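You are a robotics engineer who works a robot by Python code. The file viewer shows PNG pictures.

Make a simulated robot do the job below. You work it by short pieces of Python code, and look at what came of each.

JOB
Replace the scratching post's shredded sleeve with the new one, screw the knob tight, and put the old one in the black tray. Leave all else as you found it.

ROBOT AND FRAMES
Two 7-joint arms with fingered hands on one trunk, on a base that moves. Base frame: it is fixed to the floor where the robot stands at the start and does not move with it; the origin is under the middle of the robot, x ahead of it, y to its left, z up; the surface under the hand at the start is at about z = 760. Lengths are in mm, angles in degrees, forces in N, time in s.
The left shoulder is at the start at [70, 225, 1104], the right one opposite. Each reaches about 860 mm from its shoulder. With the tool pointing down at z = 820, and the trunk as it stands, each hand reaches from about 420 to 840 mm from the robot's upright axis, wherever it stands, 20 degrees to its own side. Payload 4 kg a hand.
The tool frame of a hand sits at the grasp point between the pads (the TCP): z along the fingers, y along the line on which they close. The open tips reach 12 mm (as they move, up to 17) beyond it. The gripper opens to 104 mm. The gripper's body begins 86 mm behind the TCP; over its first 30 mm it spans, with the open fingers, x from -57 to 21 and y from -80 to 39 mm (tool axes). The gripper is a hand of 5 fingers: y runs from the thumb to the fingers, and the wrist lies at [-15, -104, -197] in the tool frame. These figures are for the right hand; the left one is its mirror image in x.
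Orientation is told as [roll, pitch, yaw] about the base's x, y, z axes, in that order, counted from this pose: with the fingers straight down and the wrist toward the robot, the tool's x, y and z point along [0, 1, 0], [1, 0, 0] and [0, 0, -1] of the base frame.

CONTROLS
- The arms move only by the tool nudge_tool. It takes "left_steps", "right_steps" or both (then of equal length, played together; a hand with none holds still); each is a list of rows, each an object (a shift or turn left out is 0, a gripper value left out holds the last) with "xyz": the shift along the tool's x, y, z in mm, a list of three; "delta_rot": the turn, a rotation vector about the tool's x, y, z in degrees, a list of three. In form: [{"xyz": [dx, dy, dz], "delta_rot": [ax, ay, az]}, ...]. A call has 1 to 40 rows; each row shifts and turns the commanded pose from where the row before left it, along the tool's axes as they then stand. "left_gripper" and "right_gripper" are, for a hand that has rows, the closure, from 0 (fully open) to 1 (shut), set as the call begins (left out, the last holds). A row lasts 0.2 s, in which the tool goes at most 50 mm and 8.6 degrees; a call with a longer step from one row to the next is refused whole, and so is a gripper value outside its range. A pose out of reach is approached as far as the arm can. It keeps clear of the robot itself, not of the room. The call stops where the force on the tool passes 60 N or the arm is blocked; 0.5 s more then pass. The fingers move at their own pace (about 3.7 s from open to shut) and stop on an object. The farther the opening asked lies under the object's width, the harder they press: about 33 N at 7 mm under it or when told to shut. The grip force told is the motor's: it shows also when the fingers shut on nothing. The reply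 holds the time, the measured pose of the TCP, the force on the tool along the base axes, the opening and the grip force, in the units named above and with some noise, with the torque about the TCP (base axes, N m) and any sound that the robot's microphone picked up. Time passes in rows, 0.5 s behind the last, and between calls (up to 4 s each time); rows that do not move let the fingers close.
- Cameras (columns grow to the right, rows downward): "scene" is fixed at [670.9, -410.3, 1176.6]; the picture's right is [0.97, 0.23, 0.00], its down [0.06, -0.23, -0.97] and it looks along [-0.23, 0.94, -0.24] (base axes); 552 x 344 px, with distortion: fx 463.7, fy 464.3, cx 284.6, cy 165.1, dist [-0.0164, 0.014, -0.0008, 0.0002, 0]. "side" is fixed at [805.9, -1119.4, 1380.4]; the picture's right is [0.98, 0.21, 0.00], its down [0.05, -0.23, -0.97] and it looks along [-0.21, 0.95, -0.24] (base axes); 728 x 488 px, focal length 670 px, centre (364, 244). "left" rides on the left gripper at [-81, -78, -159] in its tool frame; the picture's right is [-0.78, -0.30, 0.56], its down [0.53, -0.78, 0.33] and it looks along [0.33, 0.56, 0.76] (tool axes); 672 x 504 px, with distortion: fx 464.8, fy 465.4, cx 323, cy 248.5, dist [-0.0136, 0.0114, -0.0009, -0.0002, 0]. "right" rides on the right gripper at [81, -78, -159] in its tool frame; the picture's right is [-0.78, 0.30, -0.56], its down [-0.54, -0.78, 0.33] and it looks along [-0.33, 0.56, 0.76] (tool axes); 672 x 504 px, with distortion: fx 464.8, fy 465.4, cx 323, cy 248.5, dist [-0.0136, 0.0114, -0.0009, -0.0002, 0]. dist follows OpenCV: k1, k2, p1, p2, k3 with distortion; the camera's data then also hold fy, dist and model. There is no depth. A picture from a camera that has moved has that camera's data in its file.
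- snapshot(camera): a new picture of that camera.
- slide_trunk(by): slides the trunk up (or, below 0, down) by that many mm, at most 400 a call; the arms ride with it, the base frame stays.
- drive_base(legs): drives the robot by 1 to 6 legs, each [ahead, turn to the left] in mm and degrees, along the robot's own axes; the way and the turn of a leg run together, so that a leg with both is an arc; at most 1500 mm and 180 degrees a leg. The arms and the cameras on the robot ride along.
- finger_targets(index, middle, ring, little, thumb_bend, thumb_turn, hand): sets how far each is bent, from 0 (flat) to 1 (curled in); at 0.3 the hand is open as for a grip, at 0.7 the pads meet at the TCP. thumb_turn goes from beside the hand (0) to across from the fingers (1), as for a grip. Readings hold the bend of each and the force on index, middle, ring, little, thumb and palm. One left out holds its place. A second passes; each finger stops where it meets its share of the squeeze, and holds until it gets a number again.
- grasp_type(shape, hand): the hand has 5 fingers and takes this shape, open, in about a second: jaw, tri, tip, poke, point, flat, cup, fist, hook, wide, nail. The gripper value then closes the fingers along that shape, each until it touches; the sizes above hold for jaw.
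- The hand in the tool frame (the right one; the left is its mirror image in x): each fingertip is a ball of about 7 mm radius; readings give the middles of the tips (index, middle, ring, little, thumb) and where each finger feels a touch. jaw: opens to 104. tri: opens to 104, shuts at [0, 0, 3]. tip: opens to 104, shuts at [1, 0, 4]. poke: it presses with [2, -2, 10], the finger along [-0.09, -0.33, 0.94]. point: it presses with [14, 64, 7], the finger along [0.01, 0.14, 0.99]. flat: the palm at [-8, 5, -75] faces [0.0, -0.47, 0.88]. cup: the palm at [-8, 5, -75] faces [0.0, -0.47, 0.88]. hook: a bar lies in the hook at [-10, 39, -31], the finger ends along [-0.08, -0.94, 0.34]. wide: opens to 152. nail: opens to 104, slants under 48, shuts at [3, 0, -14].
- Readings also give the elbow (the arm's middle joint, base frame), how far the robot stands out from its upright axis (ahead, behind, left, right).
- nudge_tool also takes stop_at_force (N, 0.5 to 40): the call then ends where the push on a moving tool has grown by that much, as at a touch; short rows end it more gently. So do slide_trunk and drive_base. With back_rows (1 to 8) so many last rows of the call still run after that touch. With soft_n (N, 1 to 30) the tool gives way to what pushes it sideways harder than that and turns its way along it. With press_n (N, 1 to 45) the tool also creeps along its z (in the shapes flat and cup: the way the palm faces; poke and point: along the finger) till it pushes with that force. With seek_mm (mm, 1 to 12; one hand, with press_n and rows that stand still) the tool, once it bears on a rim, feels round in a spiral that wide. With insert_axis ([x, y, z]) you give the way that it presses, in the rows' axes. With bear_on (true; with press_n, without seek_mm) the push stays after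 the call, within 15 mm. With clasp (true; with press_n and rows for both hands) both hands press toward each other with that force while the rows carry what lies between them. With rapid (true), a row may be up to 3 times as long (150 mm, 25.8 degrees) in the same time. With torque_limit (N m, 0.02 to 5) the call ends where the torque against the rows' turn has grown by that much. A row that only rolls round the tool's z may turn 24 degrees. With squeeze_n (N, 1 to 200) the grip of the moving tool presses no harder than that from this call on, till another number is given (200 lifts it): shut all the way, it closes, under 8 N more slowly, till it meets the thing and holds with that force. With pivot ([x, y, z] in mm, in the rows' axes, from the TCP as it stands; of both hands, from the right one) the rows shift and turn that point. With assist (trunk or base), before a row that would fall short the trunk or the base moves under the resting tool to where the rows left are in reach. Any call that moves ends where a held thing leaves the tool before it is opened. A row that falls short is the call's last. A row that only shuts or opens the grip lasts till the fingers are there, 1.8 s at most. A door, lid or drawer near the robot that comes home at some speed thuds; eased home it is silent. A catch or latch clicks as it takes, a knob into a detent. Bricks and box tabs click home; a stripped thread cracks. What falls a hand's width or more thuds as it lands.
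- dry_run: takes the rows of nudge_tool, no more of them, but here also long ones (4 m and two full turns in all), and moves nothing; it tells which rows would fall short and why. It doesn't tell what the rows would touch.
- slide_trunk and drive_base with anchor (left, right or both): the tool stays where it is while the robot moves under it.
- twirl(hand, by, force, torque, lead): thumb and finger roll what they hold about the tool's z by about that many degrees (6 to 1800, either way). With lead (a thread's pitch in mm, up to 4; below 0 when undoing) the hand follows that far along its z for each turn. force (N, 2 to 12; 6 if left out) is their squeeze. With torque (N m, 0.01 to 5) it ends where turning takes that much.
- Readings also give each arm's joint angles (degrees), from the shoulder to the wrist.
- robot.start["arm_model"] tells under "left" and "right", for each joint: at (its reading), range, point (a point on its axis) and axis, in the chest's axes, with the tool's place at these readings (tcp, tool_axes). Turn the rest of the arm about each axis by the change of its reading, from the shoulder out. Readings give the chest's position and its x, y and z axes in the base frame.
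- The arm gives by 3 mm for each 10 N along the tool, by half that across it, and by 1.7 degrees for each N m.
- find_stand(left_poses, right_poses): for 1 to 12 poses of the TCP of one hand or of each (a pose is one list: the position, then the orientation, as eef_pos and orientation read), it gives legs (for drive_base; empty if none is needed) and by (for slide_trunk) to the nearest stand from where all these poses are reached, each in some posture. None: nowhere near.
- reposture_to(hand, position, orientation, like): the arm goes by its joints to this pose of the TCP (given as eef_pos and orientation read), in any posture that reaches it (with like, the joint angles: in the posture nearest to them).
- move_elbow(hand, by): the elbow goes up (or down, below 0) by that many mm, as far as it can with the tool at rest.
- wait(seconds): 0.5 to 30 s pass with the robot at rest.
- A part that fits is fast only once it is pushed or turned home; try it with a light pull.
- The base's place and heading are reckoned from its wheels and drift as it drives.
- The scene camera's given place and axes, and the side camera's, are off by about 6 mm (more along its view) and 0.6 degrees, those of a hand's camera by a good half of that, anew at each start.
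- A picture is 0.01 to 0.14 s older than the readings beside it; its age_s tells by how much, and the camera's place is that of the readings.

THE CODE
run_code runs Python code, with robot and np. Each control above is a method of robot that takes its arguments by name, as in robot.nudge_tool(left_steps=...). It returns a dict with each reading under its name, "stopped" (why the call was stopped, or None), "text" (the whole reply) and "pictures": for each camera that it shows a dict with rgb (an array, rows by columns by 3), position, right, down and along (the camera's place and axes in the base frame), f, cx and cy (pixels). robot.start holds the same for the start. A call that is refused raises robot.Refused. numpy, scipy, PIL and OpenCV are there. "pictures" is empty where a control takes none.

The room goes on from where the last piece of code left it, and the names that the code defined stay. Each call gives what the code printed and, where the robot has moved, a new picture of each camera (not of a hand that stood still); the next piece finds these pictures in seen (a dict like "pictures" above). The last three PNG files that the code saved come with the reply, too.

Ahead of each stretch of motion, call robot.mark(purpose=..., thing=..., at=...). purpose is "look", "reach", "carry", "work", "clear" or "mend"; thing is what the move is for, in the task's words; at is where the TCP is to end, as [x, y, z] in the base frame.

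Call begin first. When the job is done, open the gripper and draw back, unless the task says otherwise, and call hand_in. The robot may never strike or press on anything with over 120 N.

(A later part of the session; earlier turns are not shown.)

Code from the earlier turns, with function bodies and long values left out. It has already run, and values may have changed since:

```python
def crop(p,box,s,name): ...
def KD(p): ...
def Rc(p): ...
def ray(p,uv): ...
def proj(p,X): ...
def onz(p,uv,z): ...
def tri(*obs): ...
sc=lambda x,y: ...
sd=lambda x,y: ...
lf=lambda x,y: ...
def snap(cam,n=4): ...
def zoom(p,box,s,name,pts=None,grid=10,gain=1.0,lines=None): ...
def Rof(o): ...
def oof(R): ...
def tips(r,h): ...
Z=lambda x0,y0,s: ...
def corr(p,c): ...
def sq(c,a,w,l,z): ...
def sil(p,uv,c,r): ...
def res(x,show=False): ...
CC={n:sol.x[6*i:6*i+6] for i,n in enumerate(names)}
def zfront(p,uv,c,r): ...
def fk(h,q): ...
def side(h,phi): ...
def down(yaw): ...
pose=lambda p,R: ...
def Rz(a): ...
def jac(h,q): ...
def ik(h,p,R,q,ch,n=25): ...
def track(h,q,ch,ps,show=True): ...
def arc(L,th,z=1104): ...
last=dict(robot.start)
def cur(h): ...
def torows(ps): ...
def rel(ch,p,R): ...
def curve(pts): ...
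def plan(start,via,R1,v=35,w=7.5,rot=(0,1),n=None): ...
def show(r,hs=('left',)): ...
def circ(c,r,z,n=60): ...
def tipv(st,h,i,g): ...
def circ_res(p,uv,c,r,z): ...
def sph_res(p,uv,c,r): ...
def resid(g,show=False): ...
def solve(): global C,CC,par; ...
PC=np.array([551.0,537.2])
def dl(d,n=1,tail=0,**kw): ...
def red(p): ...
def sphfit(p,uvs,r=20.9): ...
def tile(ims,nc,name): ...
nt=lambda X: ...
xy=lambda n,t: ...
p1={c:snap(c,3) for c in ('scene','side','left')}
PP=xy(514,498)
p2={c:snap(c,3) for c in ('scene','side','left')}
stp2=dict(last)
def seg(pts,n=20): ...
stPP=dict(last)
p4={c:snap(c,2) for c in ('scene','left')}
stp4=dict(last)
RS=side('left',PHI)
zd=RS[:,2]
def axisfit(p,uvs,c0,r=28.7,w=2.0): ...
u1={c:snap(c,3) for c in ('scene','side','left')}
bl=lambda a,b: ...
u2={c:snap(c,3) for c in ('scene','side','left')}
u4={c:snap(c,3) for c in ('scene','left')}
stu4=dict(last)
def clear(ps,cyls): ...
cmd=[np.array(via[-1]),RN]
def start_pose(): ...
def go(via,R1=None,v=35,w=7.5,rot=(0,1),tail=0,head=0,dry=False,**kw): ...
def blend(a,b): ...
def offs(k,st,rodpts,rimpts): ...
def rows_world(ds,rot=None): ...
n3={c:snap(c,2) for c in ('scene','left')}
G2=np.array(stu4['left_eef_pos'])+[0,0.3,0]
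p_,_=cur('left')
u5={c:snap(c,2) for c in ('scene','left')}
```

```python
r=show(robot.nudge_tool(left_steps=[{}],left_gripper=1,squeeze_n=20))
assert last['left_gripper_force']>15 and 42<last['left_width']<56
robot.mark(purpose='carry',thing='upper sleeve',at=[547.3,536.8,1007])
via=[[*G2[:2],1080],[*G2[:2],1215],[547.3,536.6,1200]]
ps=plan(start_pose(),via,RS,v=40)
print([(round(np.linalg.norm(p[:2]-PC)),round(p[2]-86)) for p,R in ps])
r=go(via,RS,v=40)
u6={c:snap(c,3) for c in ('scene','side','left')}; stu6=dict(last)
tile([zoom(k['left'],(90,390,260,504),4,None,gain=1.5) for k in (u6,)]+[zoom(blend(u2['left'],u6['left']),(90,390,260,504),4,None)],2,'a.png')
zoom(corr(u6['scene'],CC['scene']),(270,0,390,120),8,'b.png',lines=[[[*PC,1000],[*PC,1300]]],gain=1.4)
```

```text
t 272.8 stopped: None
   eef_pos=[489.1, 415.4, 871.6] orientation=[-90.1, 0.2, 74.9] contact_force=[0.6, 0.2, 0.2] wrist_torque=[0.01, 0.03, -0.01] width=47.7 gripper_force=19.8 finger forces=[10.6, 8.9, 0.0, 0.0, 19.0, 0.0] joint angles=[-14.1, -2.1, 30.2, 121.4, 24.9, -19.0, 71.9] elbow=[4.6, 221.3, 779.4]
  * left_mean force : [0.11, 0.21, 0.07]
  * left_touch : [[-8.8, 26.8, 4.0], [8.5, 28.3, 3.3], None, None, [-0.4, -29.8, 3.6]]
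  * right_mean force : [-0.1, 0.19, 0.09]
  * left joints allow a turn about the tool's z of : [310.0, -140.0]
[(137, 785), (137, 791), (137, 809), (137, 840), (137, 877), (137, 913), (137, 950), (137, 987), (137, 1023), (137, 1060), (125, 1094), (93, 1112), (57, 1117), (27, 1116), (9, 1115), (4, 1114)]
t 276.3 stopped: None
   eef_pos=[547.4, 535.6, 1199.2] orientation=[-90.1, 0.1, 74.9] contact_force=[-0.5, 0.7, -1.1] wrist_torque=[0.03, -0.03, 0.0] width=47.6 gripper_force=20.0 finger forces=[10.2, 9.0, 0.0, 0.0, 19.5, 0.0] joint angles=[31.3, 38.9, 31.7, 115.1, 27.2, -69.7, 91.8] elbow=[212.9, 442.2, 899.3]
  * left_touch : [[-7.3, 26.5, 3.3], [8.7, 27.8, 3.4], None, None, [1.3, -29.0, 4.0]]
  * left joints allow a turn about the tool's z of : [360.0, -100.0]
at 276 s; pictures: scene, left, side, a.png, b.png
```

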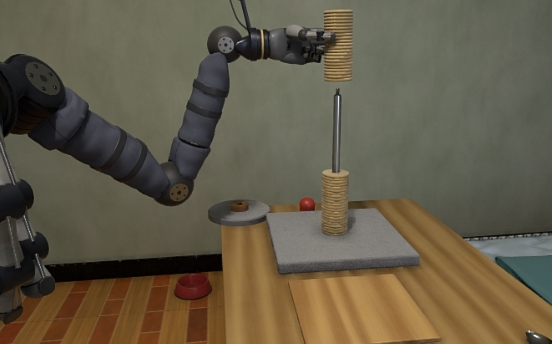

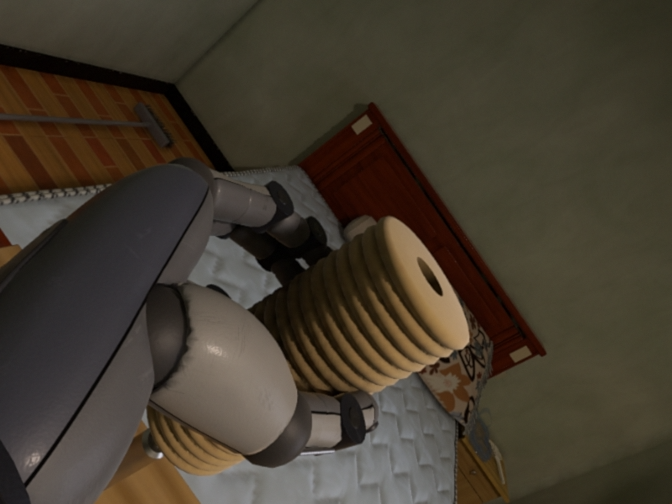

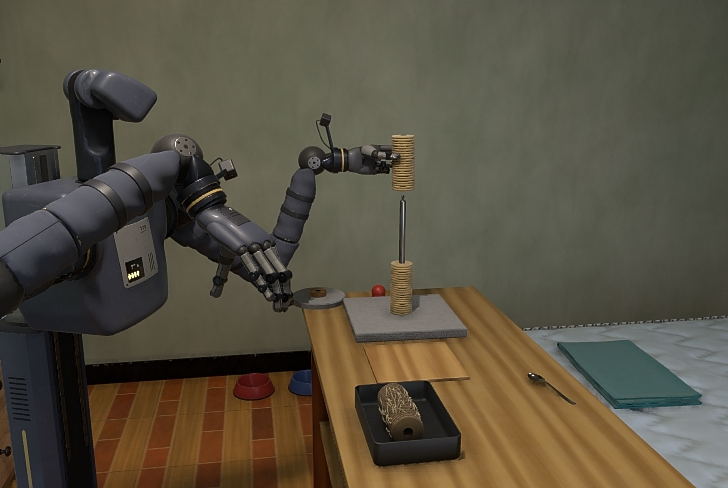

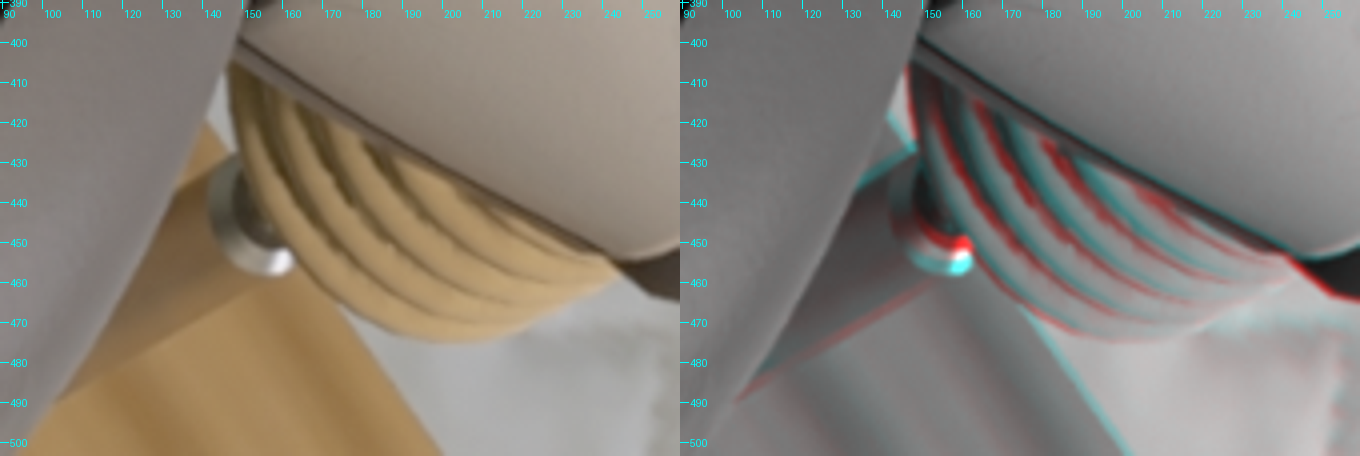

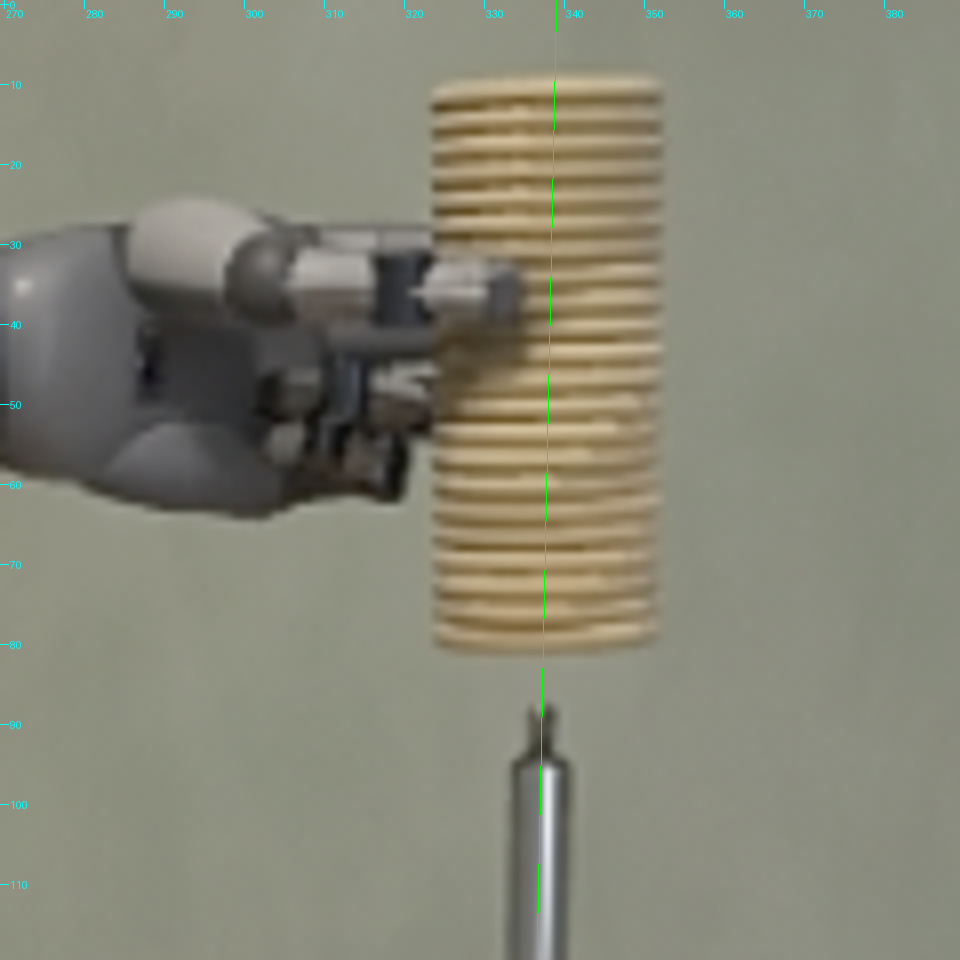

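```python
r=show(robot.nudge_tool(left_steps=rows_world([[-.2,-.3,-4],[-.2,-.3,-5]]+[[0,0,-5]]*8),stop_at_force=6)); cmd[:]=None,None
assert not r['stopped']
r=go([[547.5,536.3,1014]],RS,v=22)
r=dl([0,0,-15],5,stop_at_force=4); cmd[:]=None,None
u7={c:snap(c,2) for c in ('scene','left')}
tile([zoom(k['scene'],(300,70,370,190),7,None,gain=1.4) for k in (u1,u7)],2,'a.png')
```

```text
t 278.7 stopped: None
   eef_pos=[546.3, 537.2, 1150.1] orientation=[-90.3, 0.3, 74.8] contact_force=[-0.4, -0.3, -2.3] wrist_torque=[0.03, -0.02, 0.0] width=47.6 gripper_force=20.3 finger forces=[10.4, 9.1, 0.0, 0.1, 19.4, 0.0] joint angles=[24.0, 33.5, 35.2, 116.9, 26.7, -64.2, 89.0] elbow=[193.1, 417.2, 868.3]
  * left_touch : [[-8.4, 26.9, 3.0], [8.2, 27.5, 3.1], None, None, [0.9, -28.9, 4.5]]
  * left joints allow a turn about the tool's z of : [350.0, -110.0]
t 281.1 stopped: None
   eef_pos=[548.3, 535.7, 1014.8] orientation=[-89.9, -0.2, 74.9] contact_force=[1.0, 0.4, -0.9] wrist_torque=[-0.03, 0.01, 0.03] width=47.6 gripper_force=20.3 finger forces=[10.9, 9.1, 0.0, 0.1, 19.0, 0.0] joint angles=[7.5, 21.6, 38.6, 113.8, 29.6, -43.2, 79.7] elbow=[126.1, 358.8, 806.5]
  * left_touch : [[-7.6, 26.8, 3.0], [8.9, 26.7, 2.9], None, None, [0.3, -28.9, 4.1]]
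  * left joints allow a turn about the tool's z of : [340.0, -130.0]
t 282.6 stopped: stopped in row 5 (left hand): the force on the tool changed by as much as was asked; the commanded pose now lies on the row's line, as far along as the tool got
   eef_pos=[546.9, 536.9, 1007.1] orientation=[-90.0, -0.2, 75.0] contact_force=[3.2, 1.7, 0.4] wrist_torque=[-0.1, 0.0, 0.02] width=45.8 gripper_force=20.6 finger forces=[10.5, 9.5, 0.0, 0.1, 18.0, 0.0] joint angles=[6.7, 20.8, 38.5, 113.3, 29.9, -41.7, 79.0] elbow=[120.8, 352.1, 806.6]
  * left_touch : [[-9.4, 26.7, 4.2], [9.6, 28.0, 3.2], None, None, [-0.3, -28.7, 3.9]]
  * left joints allow a turn about the tool's z of : [340.0, -130.0]
  * stopped in row 5 (left hand) : the force on the tool changed by as much as was asked; the commanded pose now lies on the row's line, as far along as the tool got
at 283 s; pictures: scene, left, side, a.png
```

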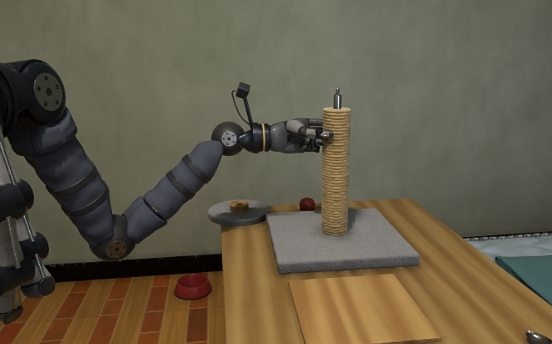

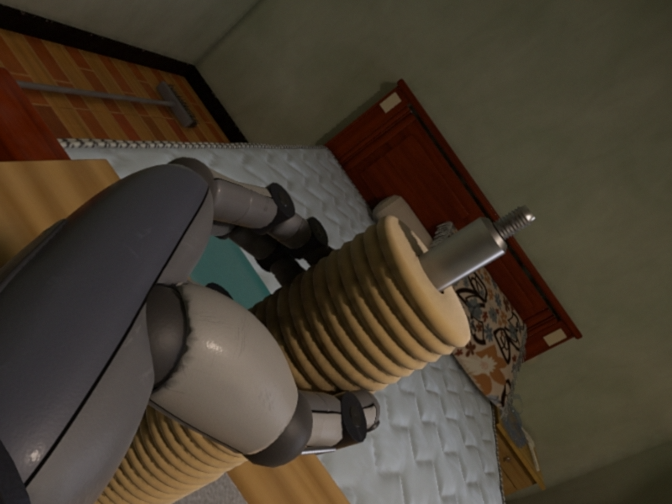

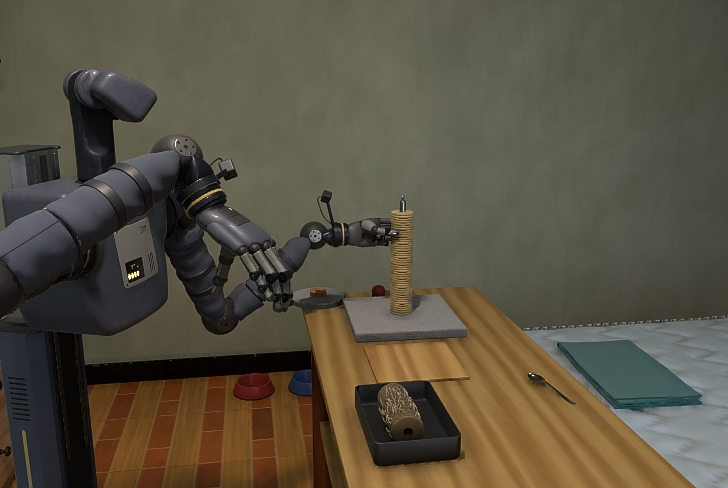

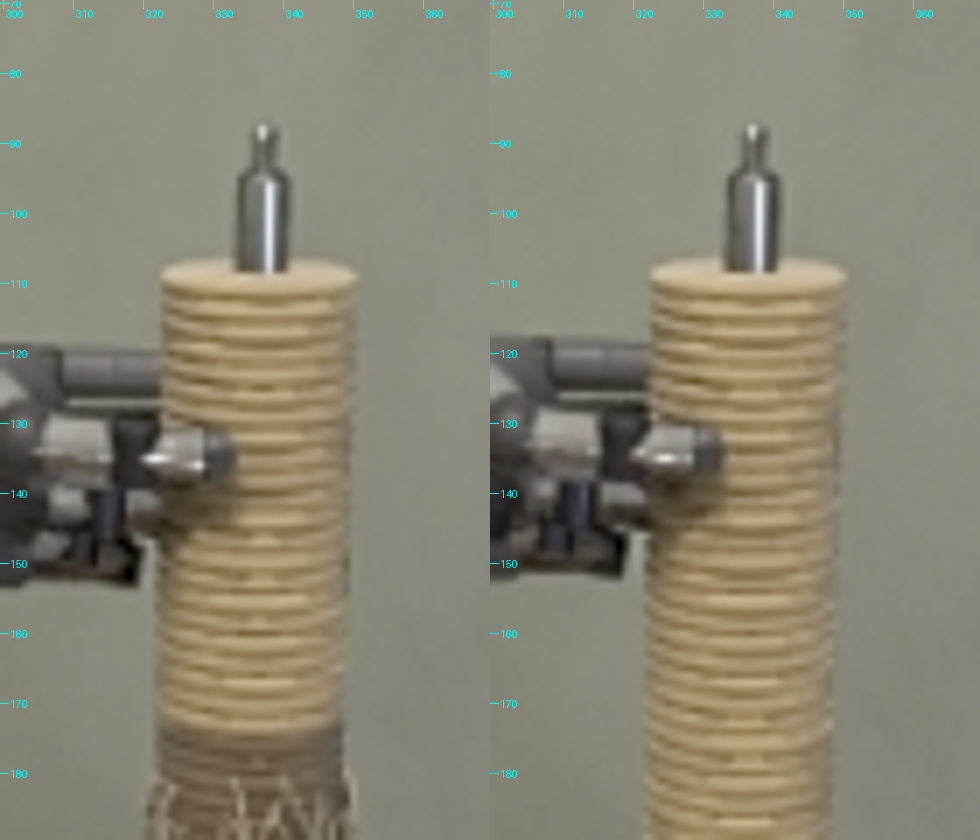

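```python
robot.mark(purpose='clear',thing='upper sleeve',at=list(cur('left')[0]-60*zd))
r=show(robot.nudge_tool(left_steps=[{}],left_gripper=0.28))
G3=np.array(stp4['left_eef_pos']); G3[:2]=(G3[:2]+np.array(stPP['left_eef_pos'][:2]))/2
robot.mark(purpose='reach',thing='top platform of the scratching post',at=list(G3))
p_,_=cur('left')
r=go([p_-170*zd,[*G3[:2],920],[*G3[:2],815]],down(30),rot=(.13,.95),w=8.4)
p5={c:snap(c,3) for c in ('scene','left')}; stp5=dict(last)
tile([zoom(k['left'],(270,260,440,420),4,None,gain=1.5) for k in (p4,p5,p1,p2)],2,'a.png')
```

```text
t 284.1 stopped: None
   eef_pos=[547.0, 535.9, 1007.0] orientation=[-89.9, -0.3, 74.8] contact_force=[0.3, 0.3, 0.8] wrist_torque=[-0.01, 0.04, 0.02] width=77.1 gripper_force=0.1 finger forces=[0.0, 0.0, 0.1, 0.0, 0.0, 0.0] joint angles=[6.6, 20.9, 38.6, 113.4, 30.0, -41.6, 78.9] elbow=[116.2, 354.6, 805.0]
  * left_mean force : [0.39, 0.28, 0.41]
  * right_mean force : [-0.1, -0.24, -0.01]
  * left joints allow a turn about the tool's z of : [340.0, -130.0]
t 288.2 stopped: None
   eef_pos=[289.0, 653.8, 816.3] orientation=[0.2, 0.0, 30.1] contact_force=[-0.4, 0.9, 0.5] wrist_torque=[-0.01, 0.0, 0.04] width=77.2 gripper_force=0.2 finger forces=[0.0, 0.0, 0.0, 0.0, 0.1, 0.1] joint angles=[-46.6, 46.7, 62.7, 105.9, 59.7, -67.1, 6.9] elbow=[-75.9, 474.2, 948.6]
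  * left joints allow a turn about the tool's z of : [170.0, -150.0]
at 288 s; pictures: scene, left, side, a.png
```

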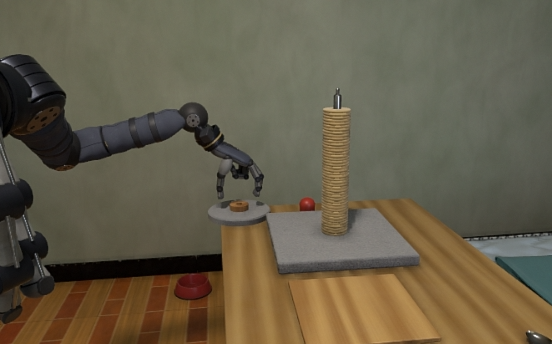

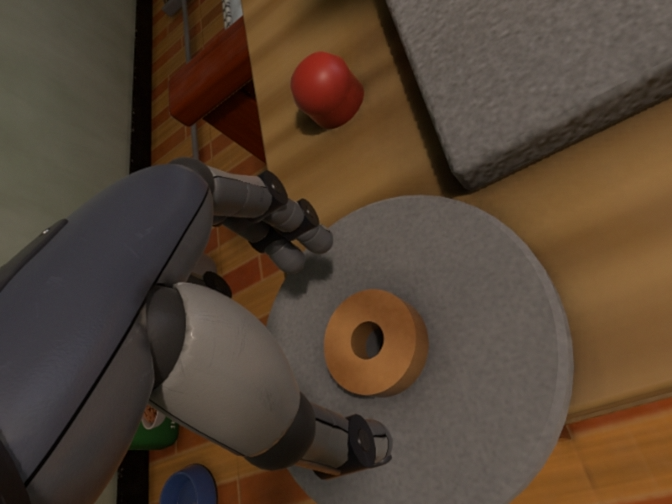

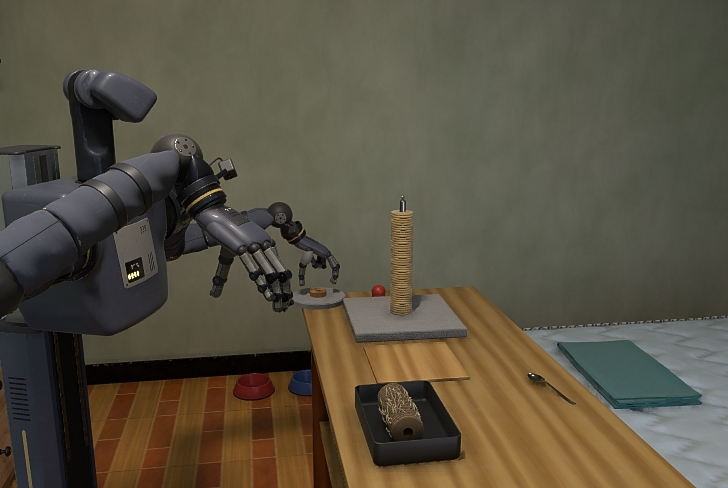

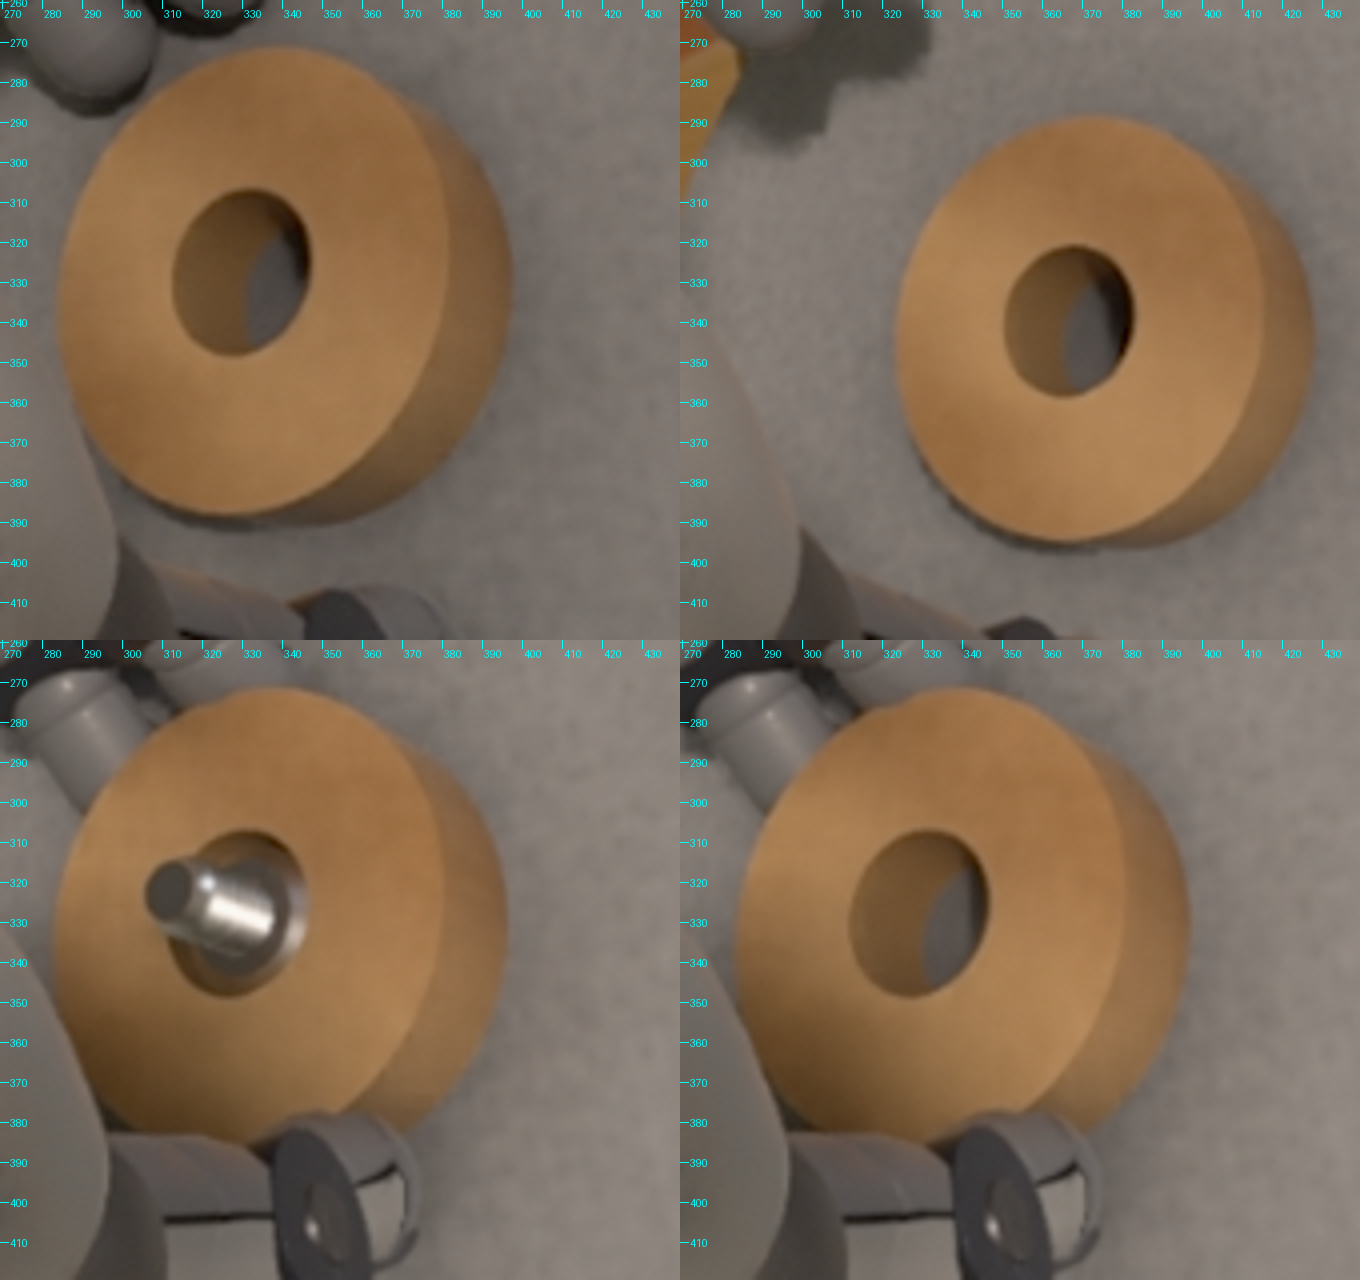

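```python
f=Z(270,260,4)
a=onz(corr(p4['left'],CC['left']),f(242,272),790.5); b=onz(corr(p5['left'],CC['left']),f(1069-680,321),790.5); print(a,b)
G3=np.array(stp4['left_eef_pos'])+(b-a)*0.7+[0,0,0.3]; print(G3)
r=go([G3],down(30),v=8,left_gripper=0.42,stop_at_force=3)
r=show(robot.nudge_tool(left_steps=[{}],left_gripper=1,squeeze_n=20))
p6={c:snap(c,3) for c in ('scene','left')}; stp6=dict(last)
zoom(blend(p2['left'],p6['left']),(220,160,580,504),3,'a.png')
```

```text
[290.18 653.89 790.5 ] [290.55 655.15 790.5 ]
[290.56 655.59 788.6 ]
t 290.0 stopped: None
   eef_pos=[289.4, 657.1, 787.7] orientation=[0.2, 0.0, 30.1] contact_force=[-0.4, 0.3, 0.4] wrist_torque=[-0.03, 0.02, 0.02] width=59.4 gripper_force=0.1 finger forces=[0.0, 0.1, 0.0, 0.0, 0.0, 0.1] joint angles=[-45.3, 45.4, 58.7, 103.8, 58.0, -63.3, 5.8] elbow=[-79.2, 473.0, 941.6]
  * left joints allow a turn about the tool's z of : [170.0, -90.0]
t 291.9 stopped: None
   eef_pos=[289.2, 657.4, 787.9] orientation=[0.2, 0.0, 30.2] contact_force=[-0.8, 1.6, -0.4] wrist_torque=[0.06, -0.03, 0.05] width=33.1 gripper_force=14.4 finger forces=[8.3, 2.2, 0.0, 0.1, 9.1, 0.0] joint angles=[-45.4, 45.3, 58.7, 103.8, 58.0, -63.2, 5.8] elbow=[-79.2, 473.0, 941.6]
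  * left_mean force : [-0.05, 0.35, -0.01]
  * left_touch : [[-10.5, 22.2, 3.5], [3.9, 11.8, 1.7], None, None, [-1.9, -19.6, 1.7]]
  * right_mean force : [0.07, -0.15, 0.06]
  * left joints allow a turn about the tool's z of : [170.0, -90.0]
at 292 s; pictures: scene, left, side, a.png
```

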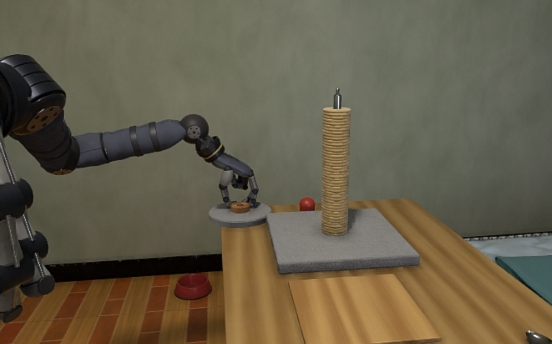

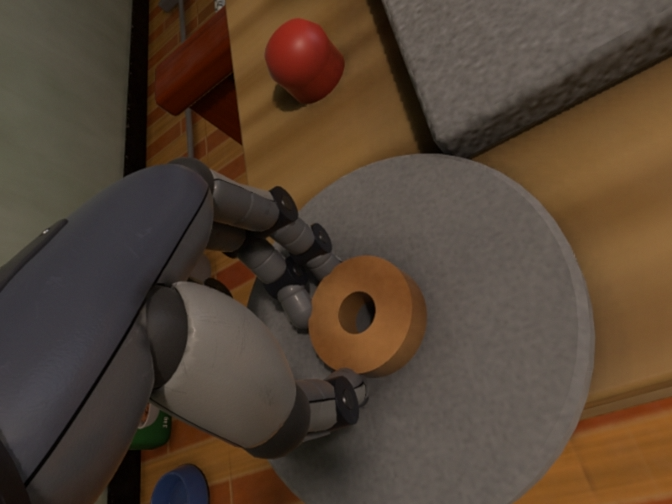

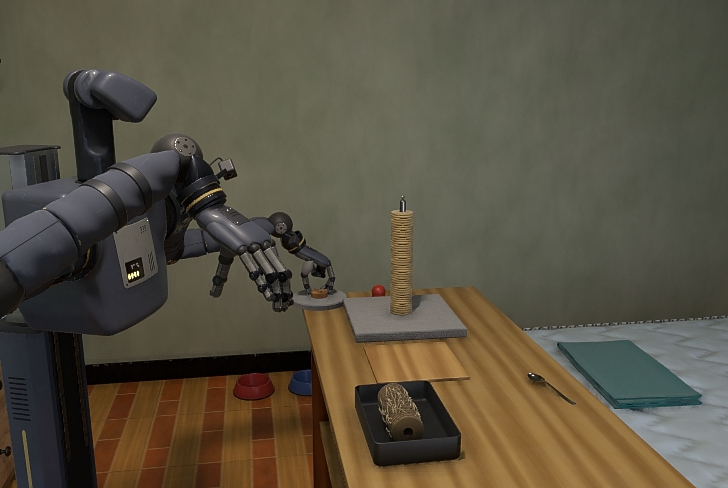

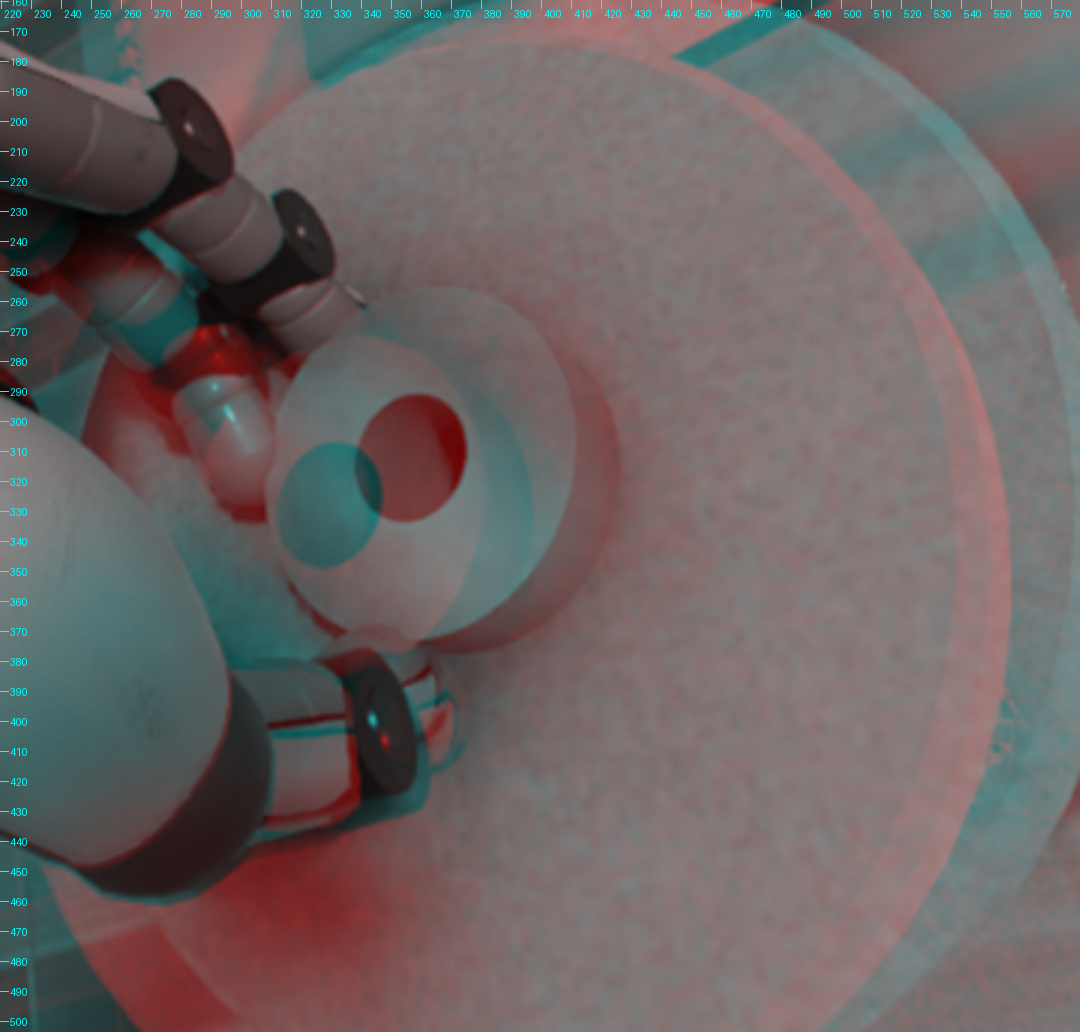

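```python
def intool(p,st,uv,zt):
    p=corr(p,CC['left']); o,d=ray(p,uv); T=np.array(st['left_eef_pos']); R=Rof(st['left_orientation'])
    o=R.T@(o-T); d=R.T@d; return o+d*(zt-o[2])/d[2]
ref=intool(p2['left'],stp2,Z(270,260,4)(919-680,913-640),-2.5)
now=intool(p6['left'],stp6,Z(220,160,3)(411,458),-2.5); print(ref,now)
d=cur('left')[1]@(now-ref); print(d)
robot.mark(purpose='mend',thing='top platform of the scratching post',at=list(cur('left')[0]+d))
r=show(robot.nudge_tool(left_steps=[{},{}]+rows_world([d/4+[0,0,.1]]*4),left_gripper=0.42)); cmd[:]=None,None
p7={c:snap(c,3) for c in ('scene','left')}; stp7=dict(last)
zoom(blend(p2['left'],p7['left']),(250,230,430,430),5,'a.png'); print(last['left_fingertips'])
```

```text
[-0.79  0.3  -2.5 ] [-13.41   1.28  -2.5 ]
[  7.2  -10.42  -0.04]
t 294.5 stopped: None
   eef_pos=[297.6, 647.1, 789.3] orientation=[0.2, 0.0, 30.1] contact_force=[-0.3, -0.3, 0.4] wrist_torque=[-0.02, 0.01, 0.0] width=59.7 gripper_force=0.1 finger forces=[0.1, 0.1, 0.0, 0.0, 0.1, 0.0] joint angles=[-44.7, 45.6, 57.4, 105.6, 56.4, -63.8, 8.3] elbow=[-77.6, 471.9, 939.1]
  * left joints allow a turn about the tool's z of : [180.0, -150.0]
[[-9.3, 36.8, 4.0], [8.4, 37.1, 4.2], [24.8, -8.4, -56.0], [36.0, -7.7, -61.6], [-0.2, -37.6, 2.6]]
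at 294 s; pictures: scene, left, side, a.png
```

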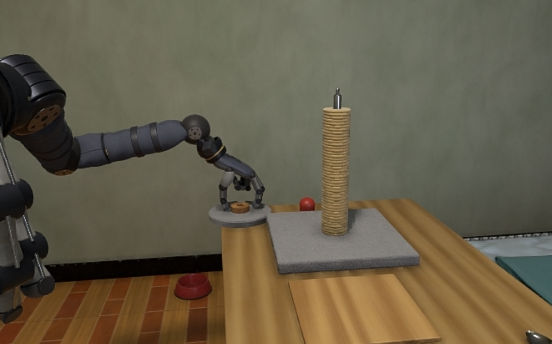

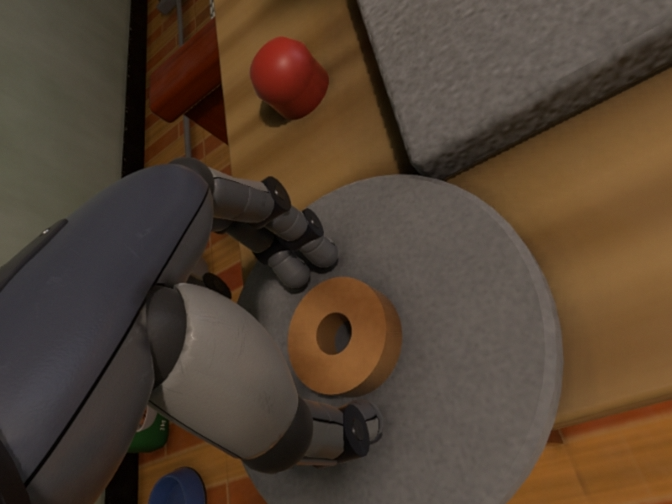

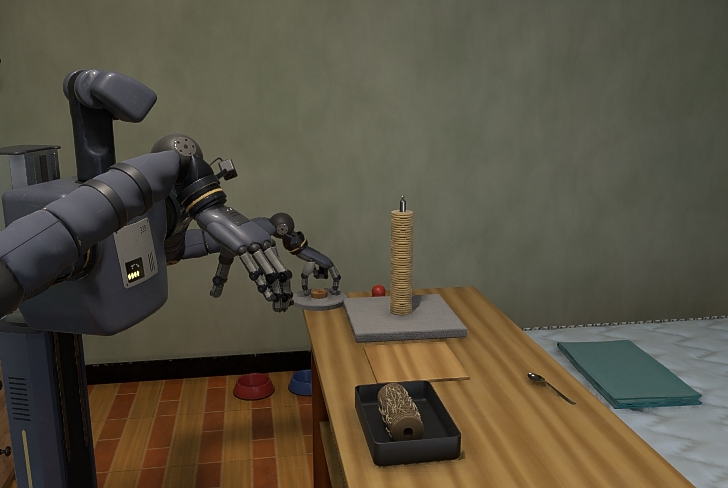

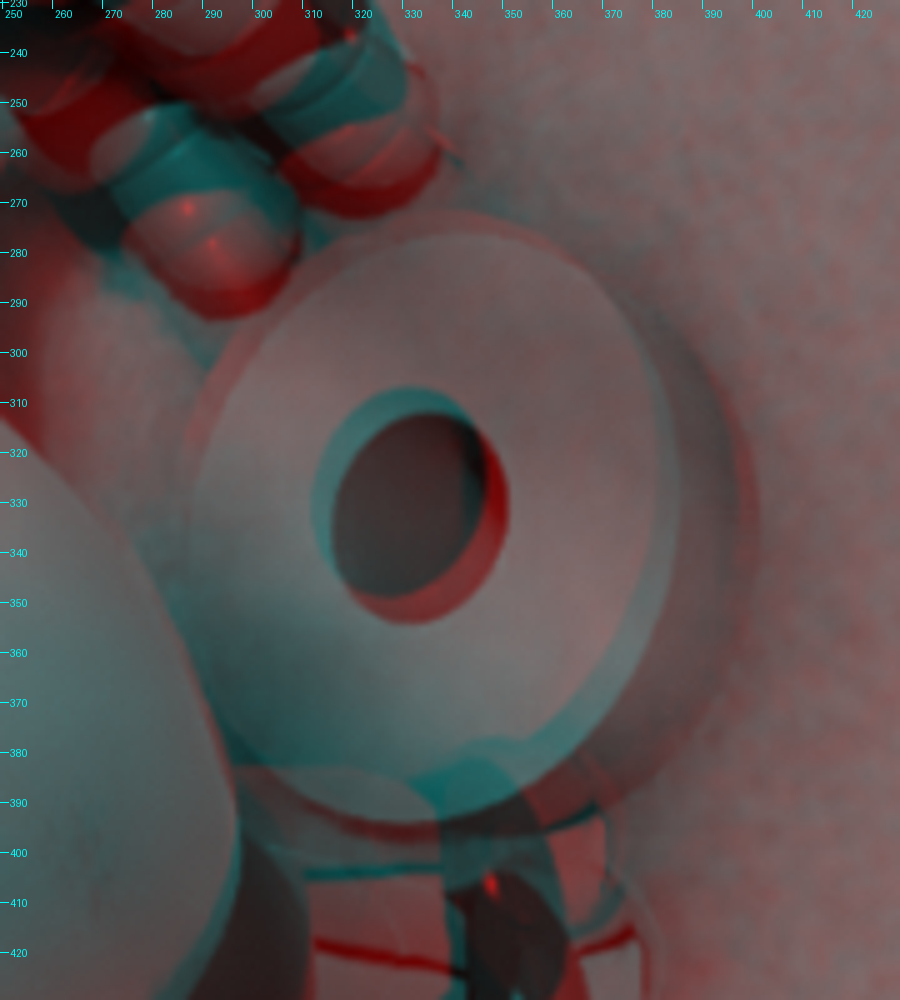

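```python
now=intool(p7['left'],stp7,Z(250,230,5)(420,518),-1.6); print(now)
dx=float(np.clip(now[0]-ref[0],-1.5,1.5)); dy=float(np.clip(now[1]-ref[1],-2.5,2.5))*.7
r=show(robot.nudge_tool(left_steps=[dict(xyz=[dx,dy,.3])]+[{}]*9,left_gripper=1,squeeze_n=7)); print(last['left_fingertips'])
p8={c:snap(c,3) for c in ('scene','left')}; stp8=dict(last)
zoom(blend(p2['left'],p8['left']),(250,230,430,430),5,'a.png')
```

```text
[-0.64 -2.28 -1.6 ]
t 296.8 stopped: None
   eef_pos=[295.1, 645.4, 789.9] orientation=[0.2, 0.1, 30.1] contact_force=[0.8, 0.6, -0.2] wrist_torque=[0.0, 0.05, 0.0] width=40.3 gripper_force=7.3 finger forces=[3.3, 3.7, 0.0, 0.0, 6.6, 0.0] joint angles=[-44.9, 45.3, 57.6, 106.0, 56.4, -63.9, 8.4] elbow=[-77.4, 475.1, 940.9]
  * left_mean force : [0.23, 0.06, 0.38]
  * left_touch : [[-7.8, 22.5, 3.5], [6.2, 21.3, 4.3], None, None, [0.7, -24.8, 3.1]]
  * right_mean force : [0.0, -0.09, -0.04]
  * left joints allow a turn about the tool's z of : [180.0, -150.0]
[[-9.3, 27.7, 3.6], [9.1, 26.4, 4.1], [24.5, -5.7, -63.7], [37.1, -6.8, -69.5], [-0.2, -30.0, 2.5]]
at 297 s; pictures: scene, left, side, a.png
```

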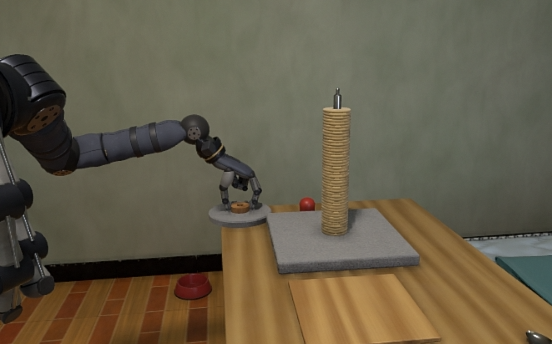

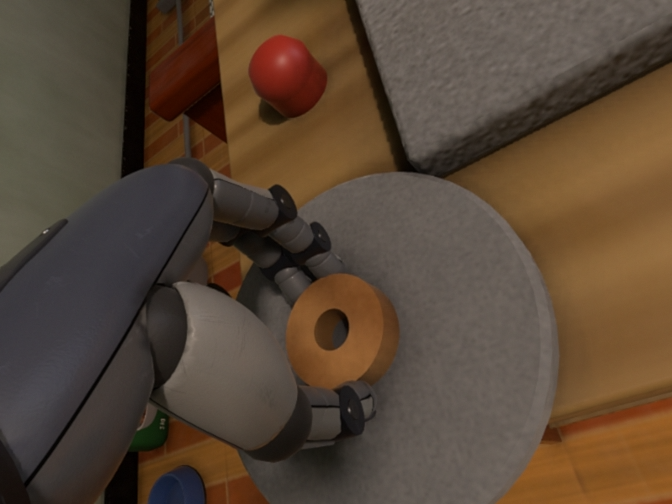

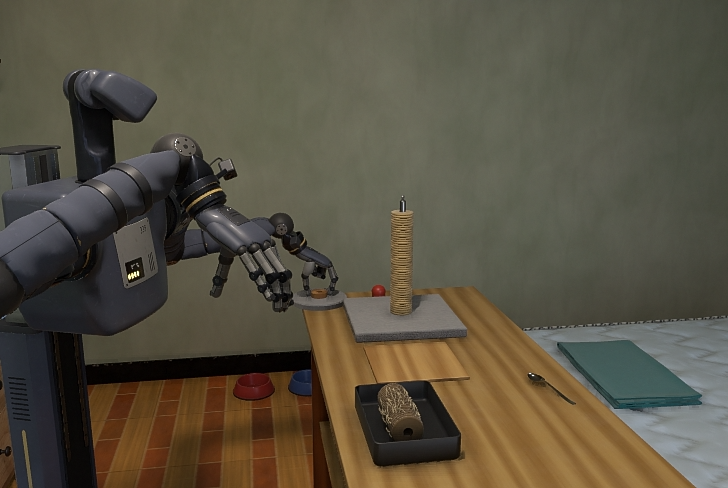

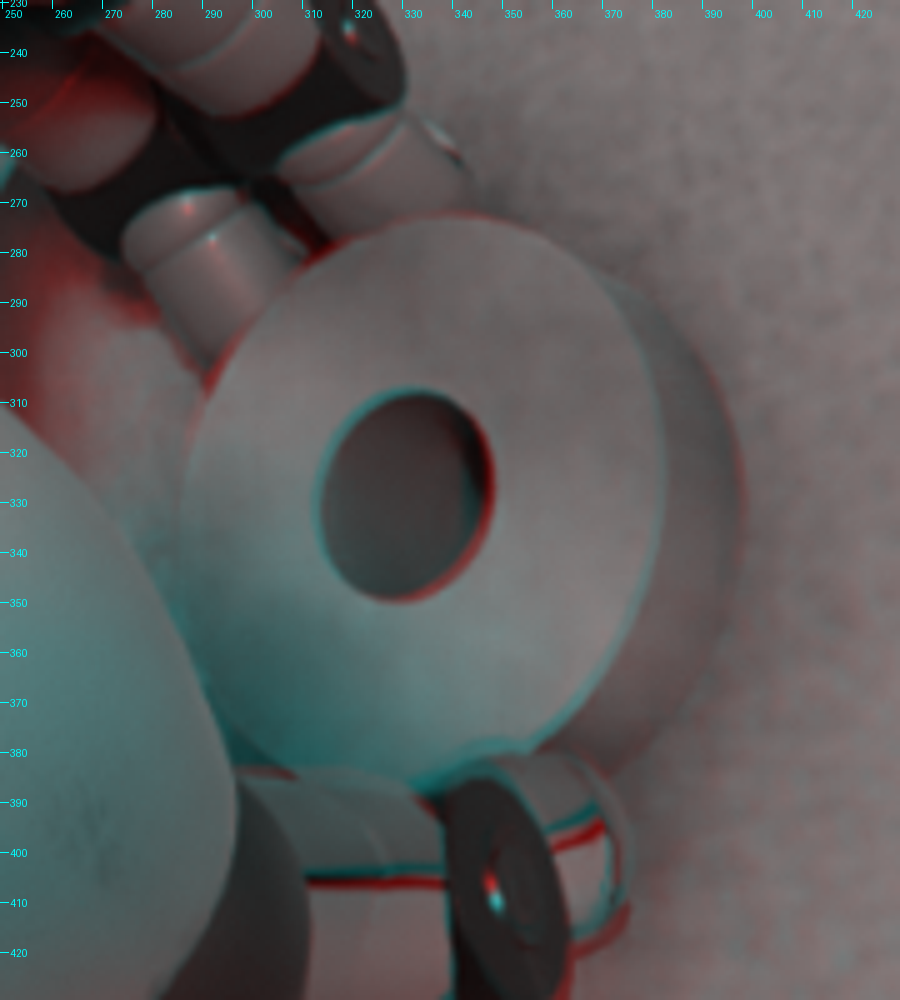

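```python
robot.mark(purpose='carry',thing='top platform of the scratching post',at=[550.4,537.6,1084])
r=show(robot.nudge_tool(left_steps=[{}],left_gripper=1,squeeze_n=16))
ff=last['left_finger forces']; assert min(ff[0],ff[1])>5.5 and last['left_width']>35.5
p_,_=cur('left')
via=[p_+[-8,3,210],[PP[0]+40,PP[1]-18,1162],[550.6,538.0,1144]]
r=go(via,down(30),v=35)
p9={c:snap(c,3) for c in ('scene','side','left')}; stp9=dict(last)
zoom(blend(p2['left'],p9['left']),(250,170,672,470),3,'a.png')
tile([zoom(corr(k['scene'],CC['scene']),(290,45,390,115),10,None,lines=[[[*PC,1000],[*PC,1300]]],gain=1.4) for k in (p2,p9)],1,'b.png')
```

```text
t 297.4 stopped: None
   eef_pos=[294.9, 645.1, 789.7] orientation=[0.2, 0.1, 30.1] contact_force=[0.0, -1.3, -0.6] wrist_torque=[0.01, -0.02, 0.01] width=39.5 gripper_force=16.4 finger forces=[7.5, 8.0, 0.0, 0.1, 15.5, 0.0] joint angles=[-45.0, 45.2, 57.5, 106.0, 56.4, -63.9, 8.4] elbow=[-77.4, 475.1, 940.9]
  * left_mean force : [-0.12, 0.19, -0.02]
  * left_touch : [[-7.4, 22.3, 3.5], [6.0, 21.7, 4.2], None, None, [2.0, -23.2, 2.8]]
  * right_mean force : [-0.26, 0.24, 0.27]
  * left joints allow a turn about the tool's z of : [180.0, -150.0]
t 302.5 stopped: None
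   eef_pos=[552.5, 537.5, 1143.9] orientation=[-0.3, -0.1, 30.1] contact_force=[-0.1, -0.3, -2.2] wrist_torque=[0.01, -0.01, 0.0] width=38.6 gripper_force=16.1 finger forces=[9.2, 8.9, 0.0, 0.0, 16.0, 0.0] joint angles=[-47.7, 112.3, 74.8, 76.8, 77.7, -86.8, 34.7] elbow=[181.1, 522.6, 1197.2]
  * left_touch : [[-7.3, 23.6, 4.6], [6.1, 21.9, 4.1], None, None, [0.7, -24.5, 2.3]]
  * left joints allow a turn about the tool's z of : [80.0, -90.0]
at 303 s; pictures: scene, left, side, a.png, b.png
```

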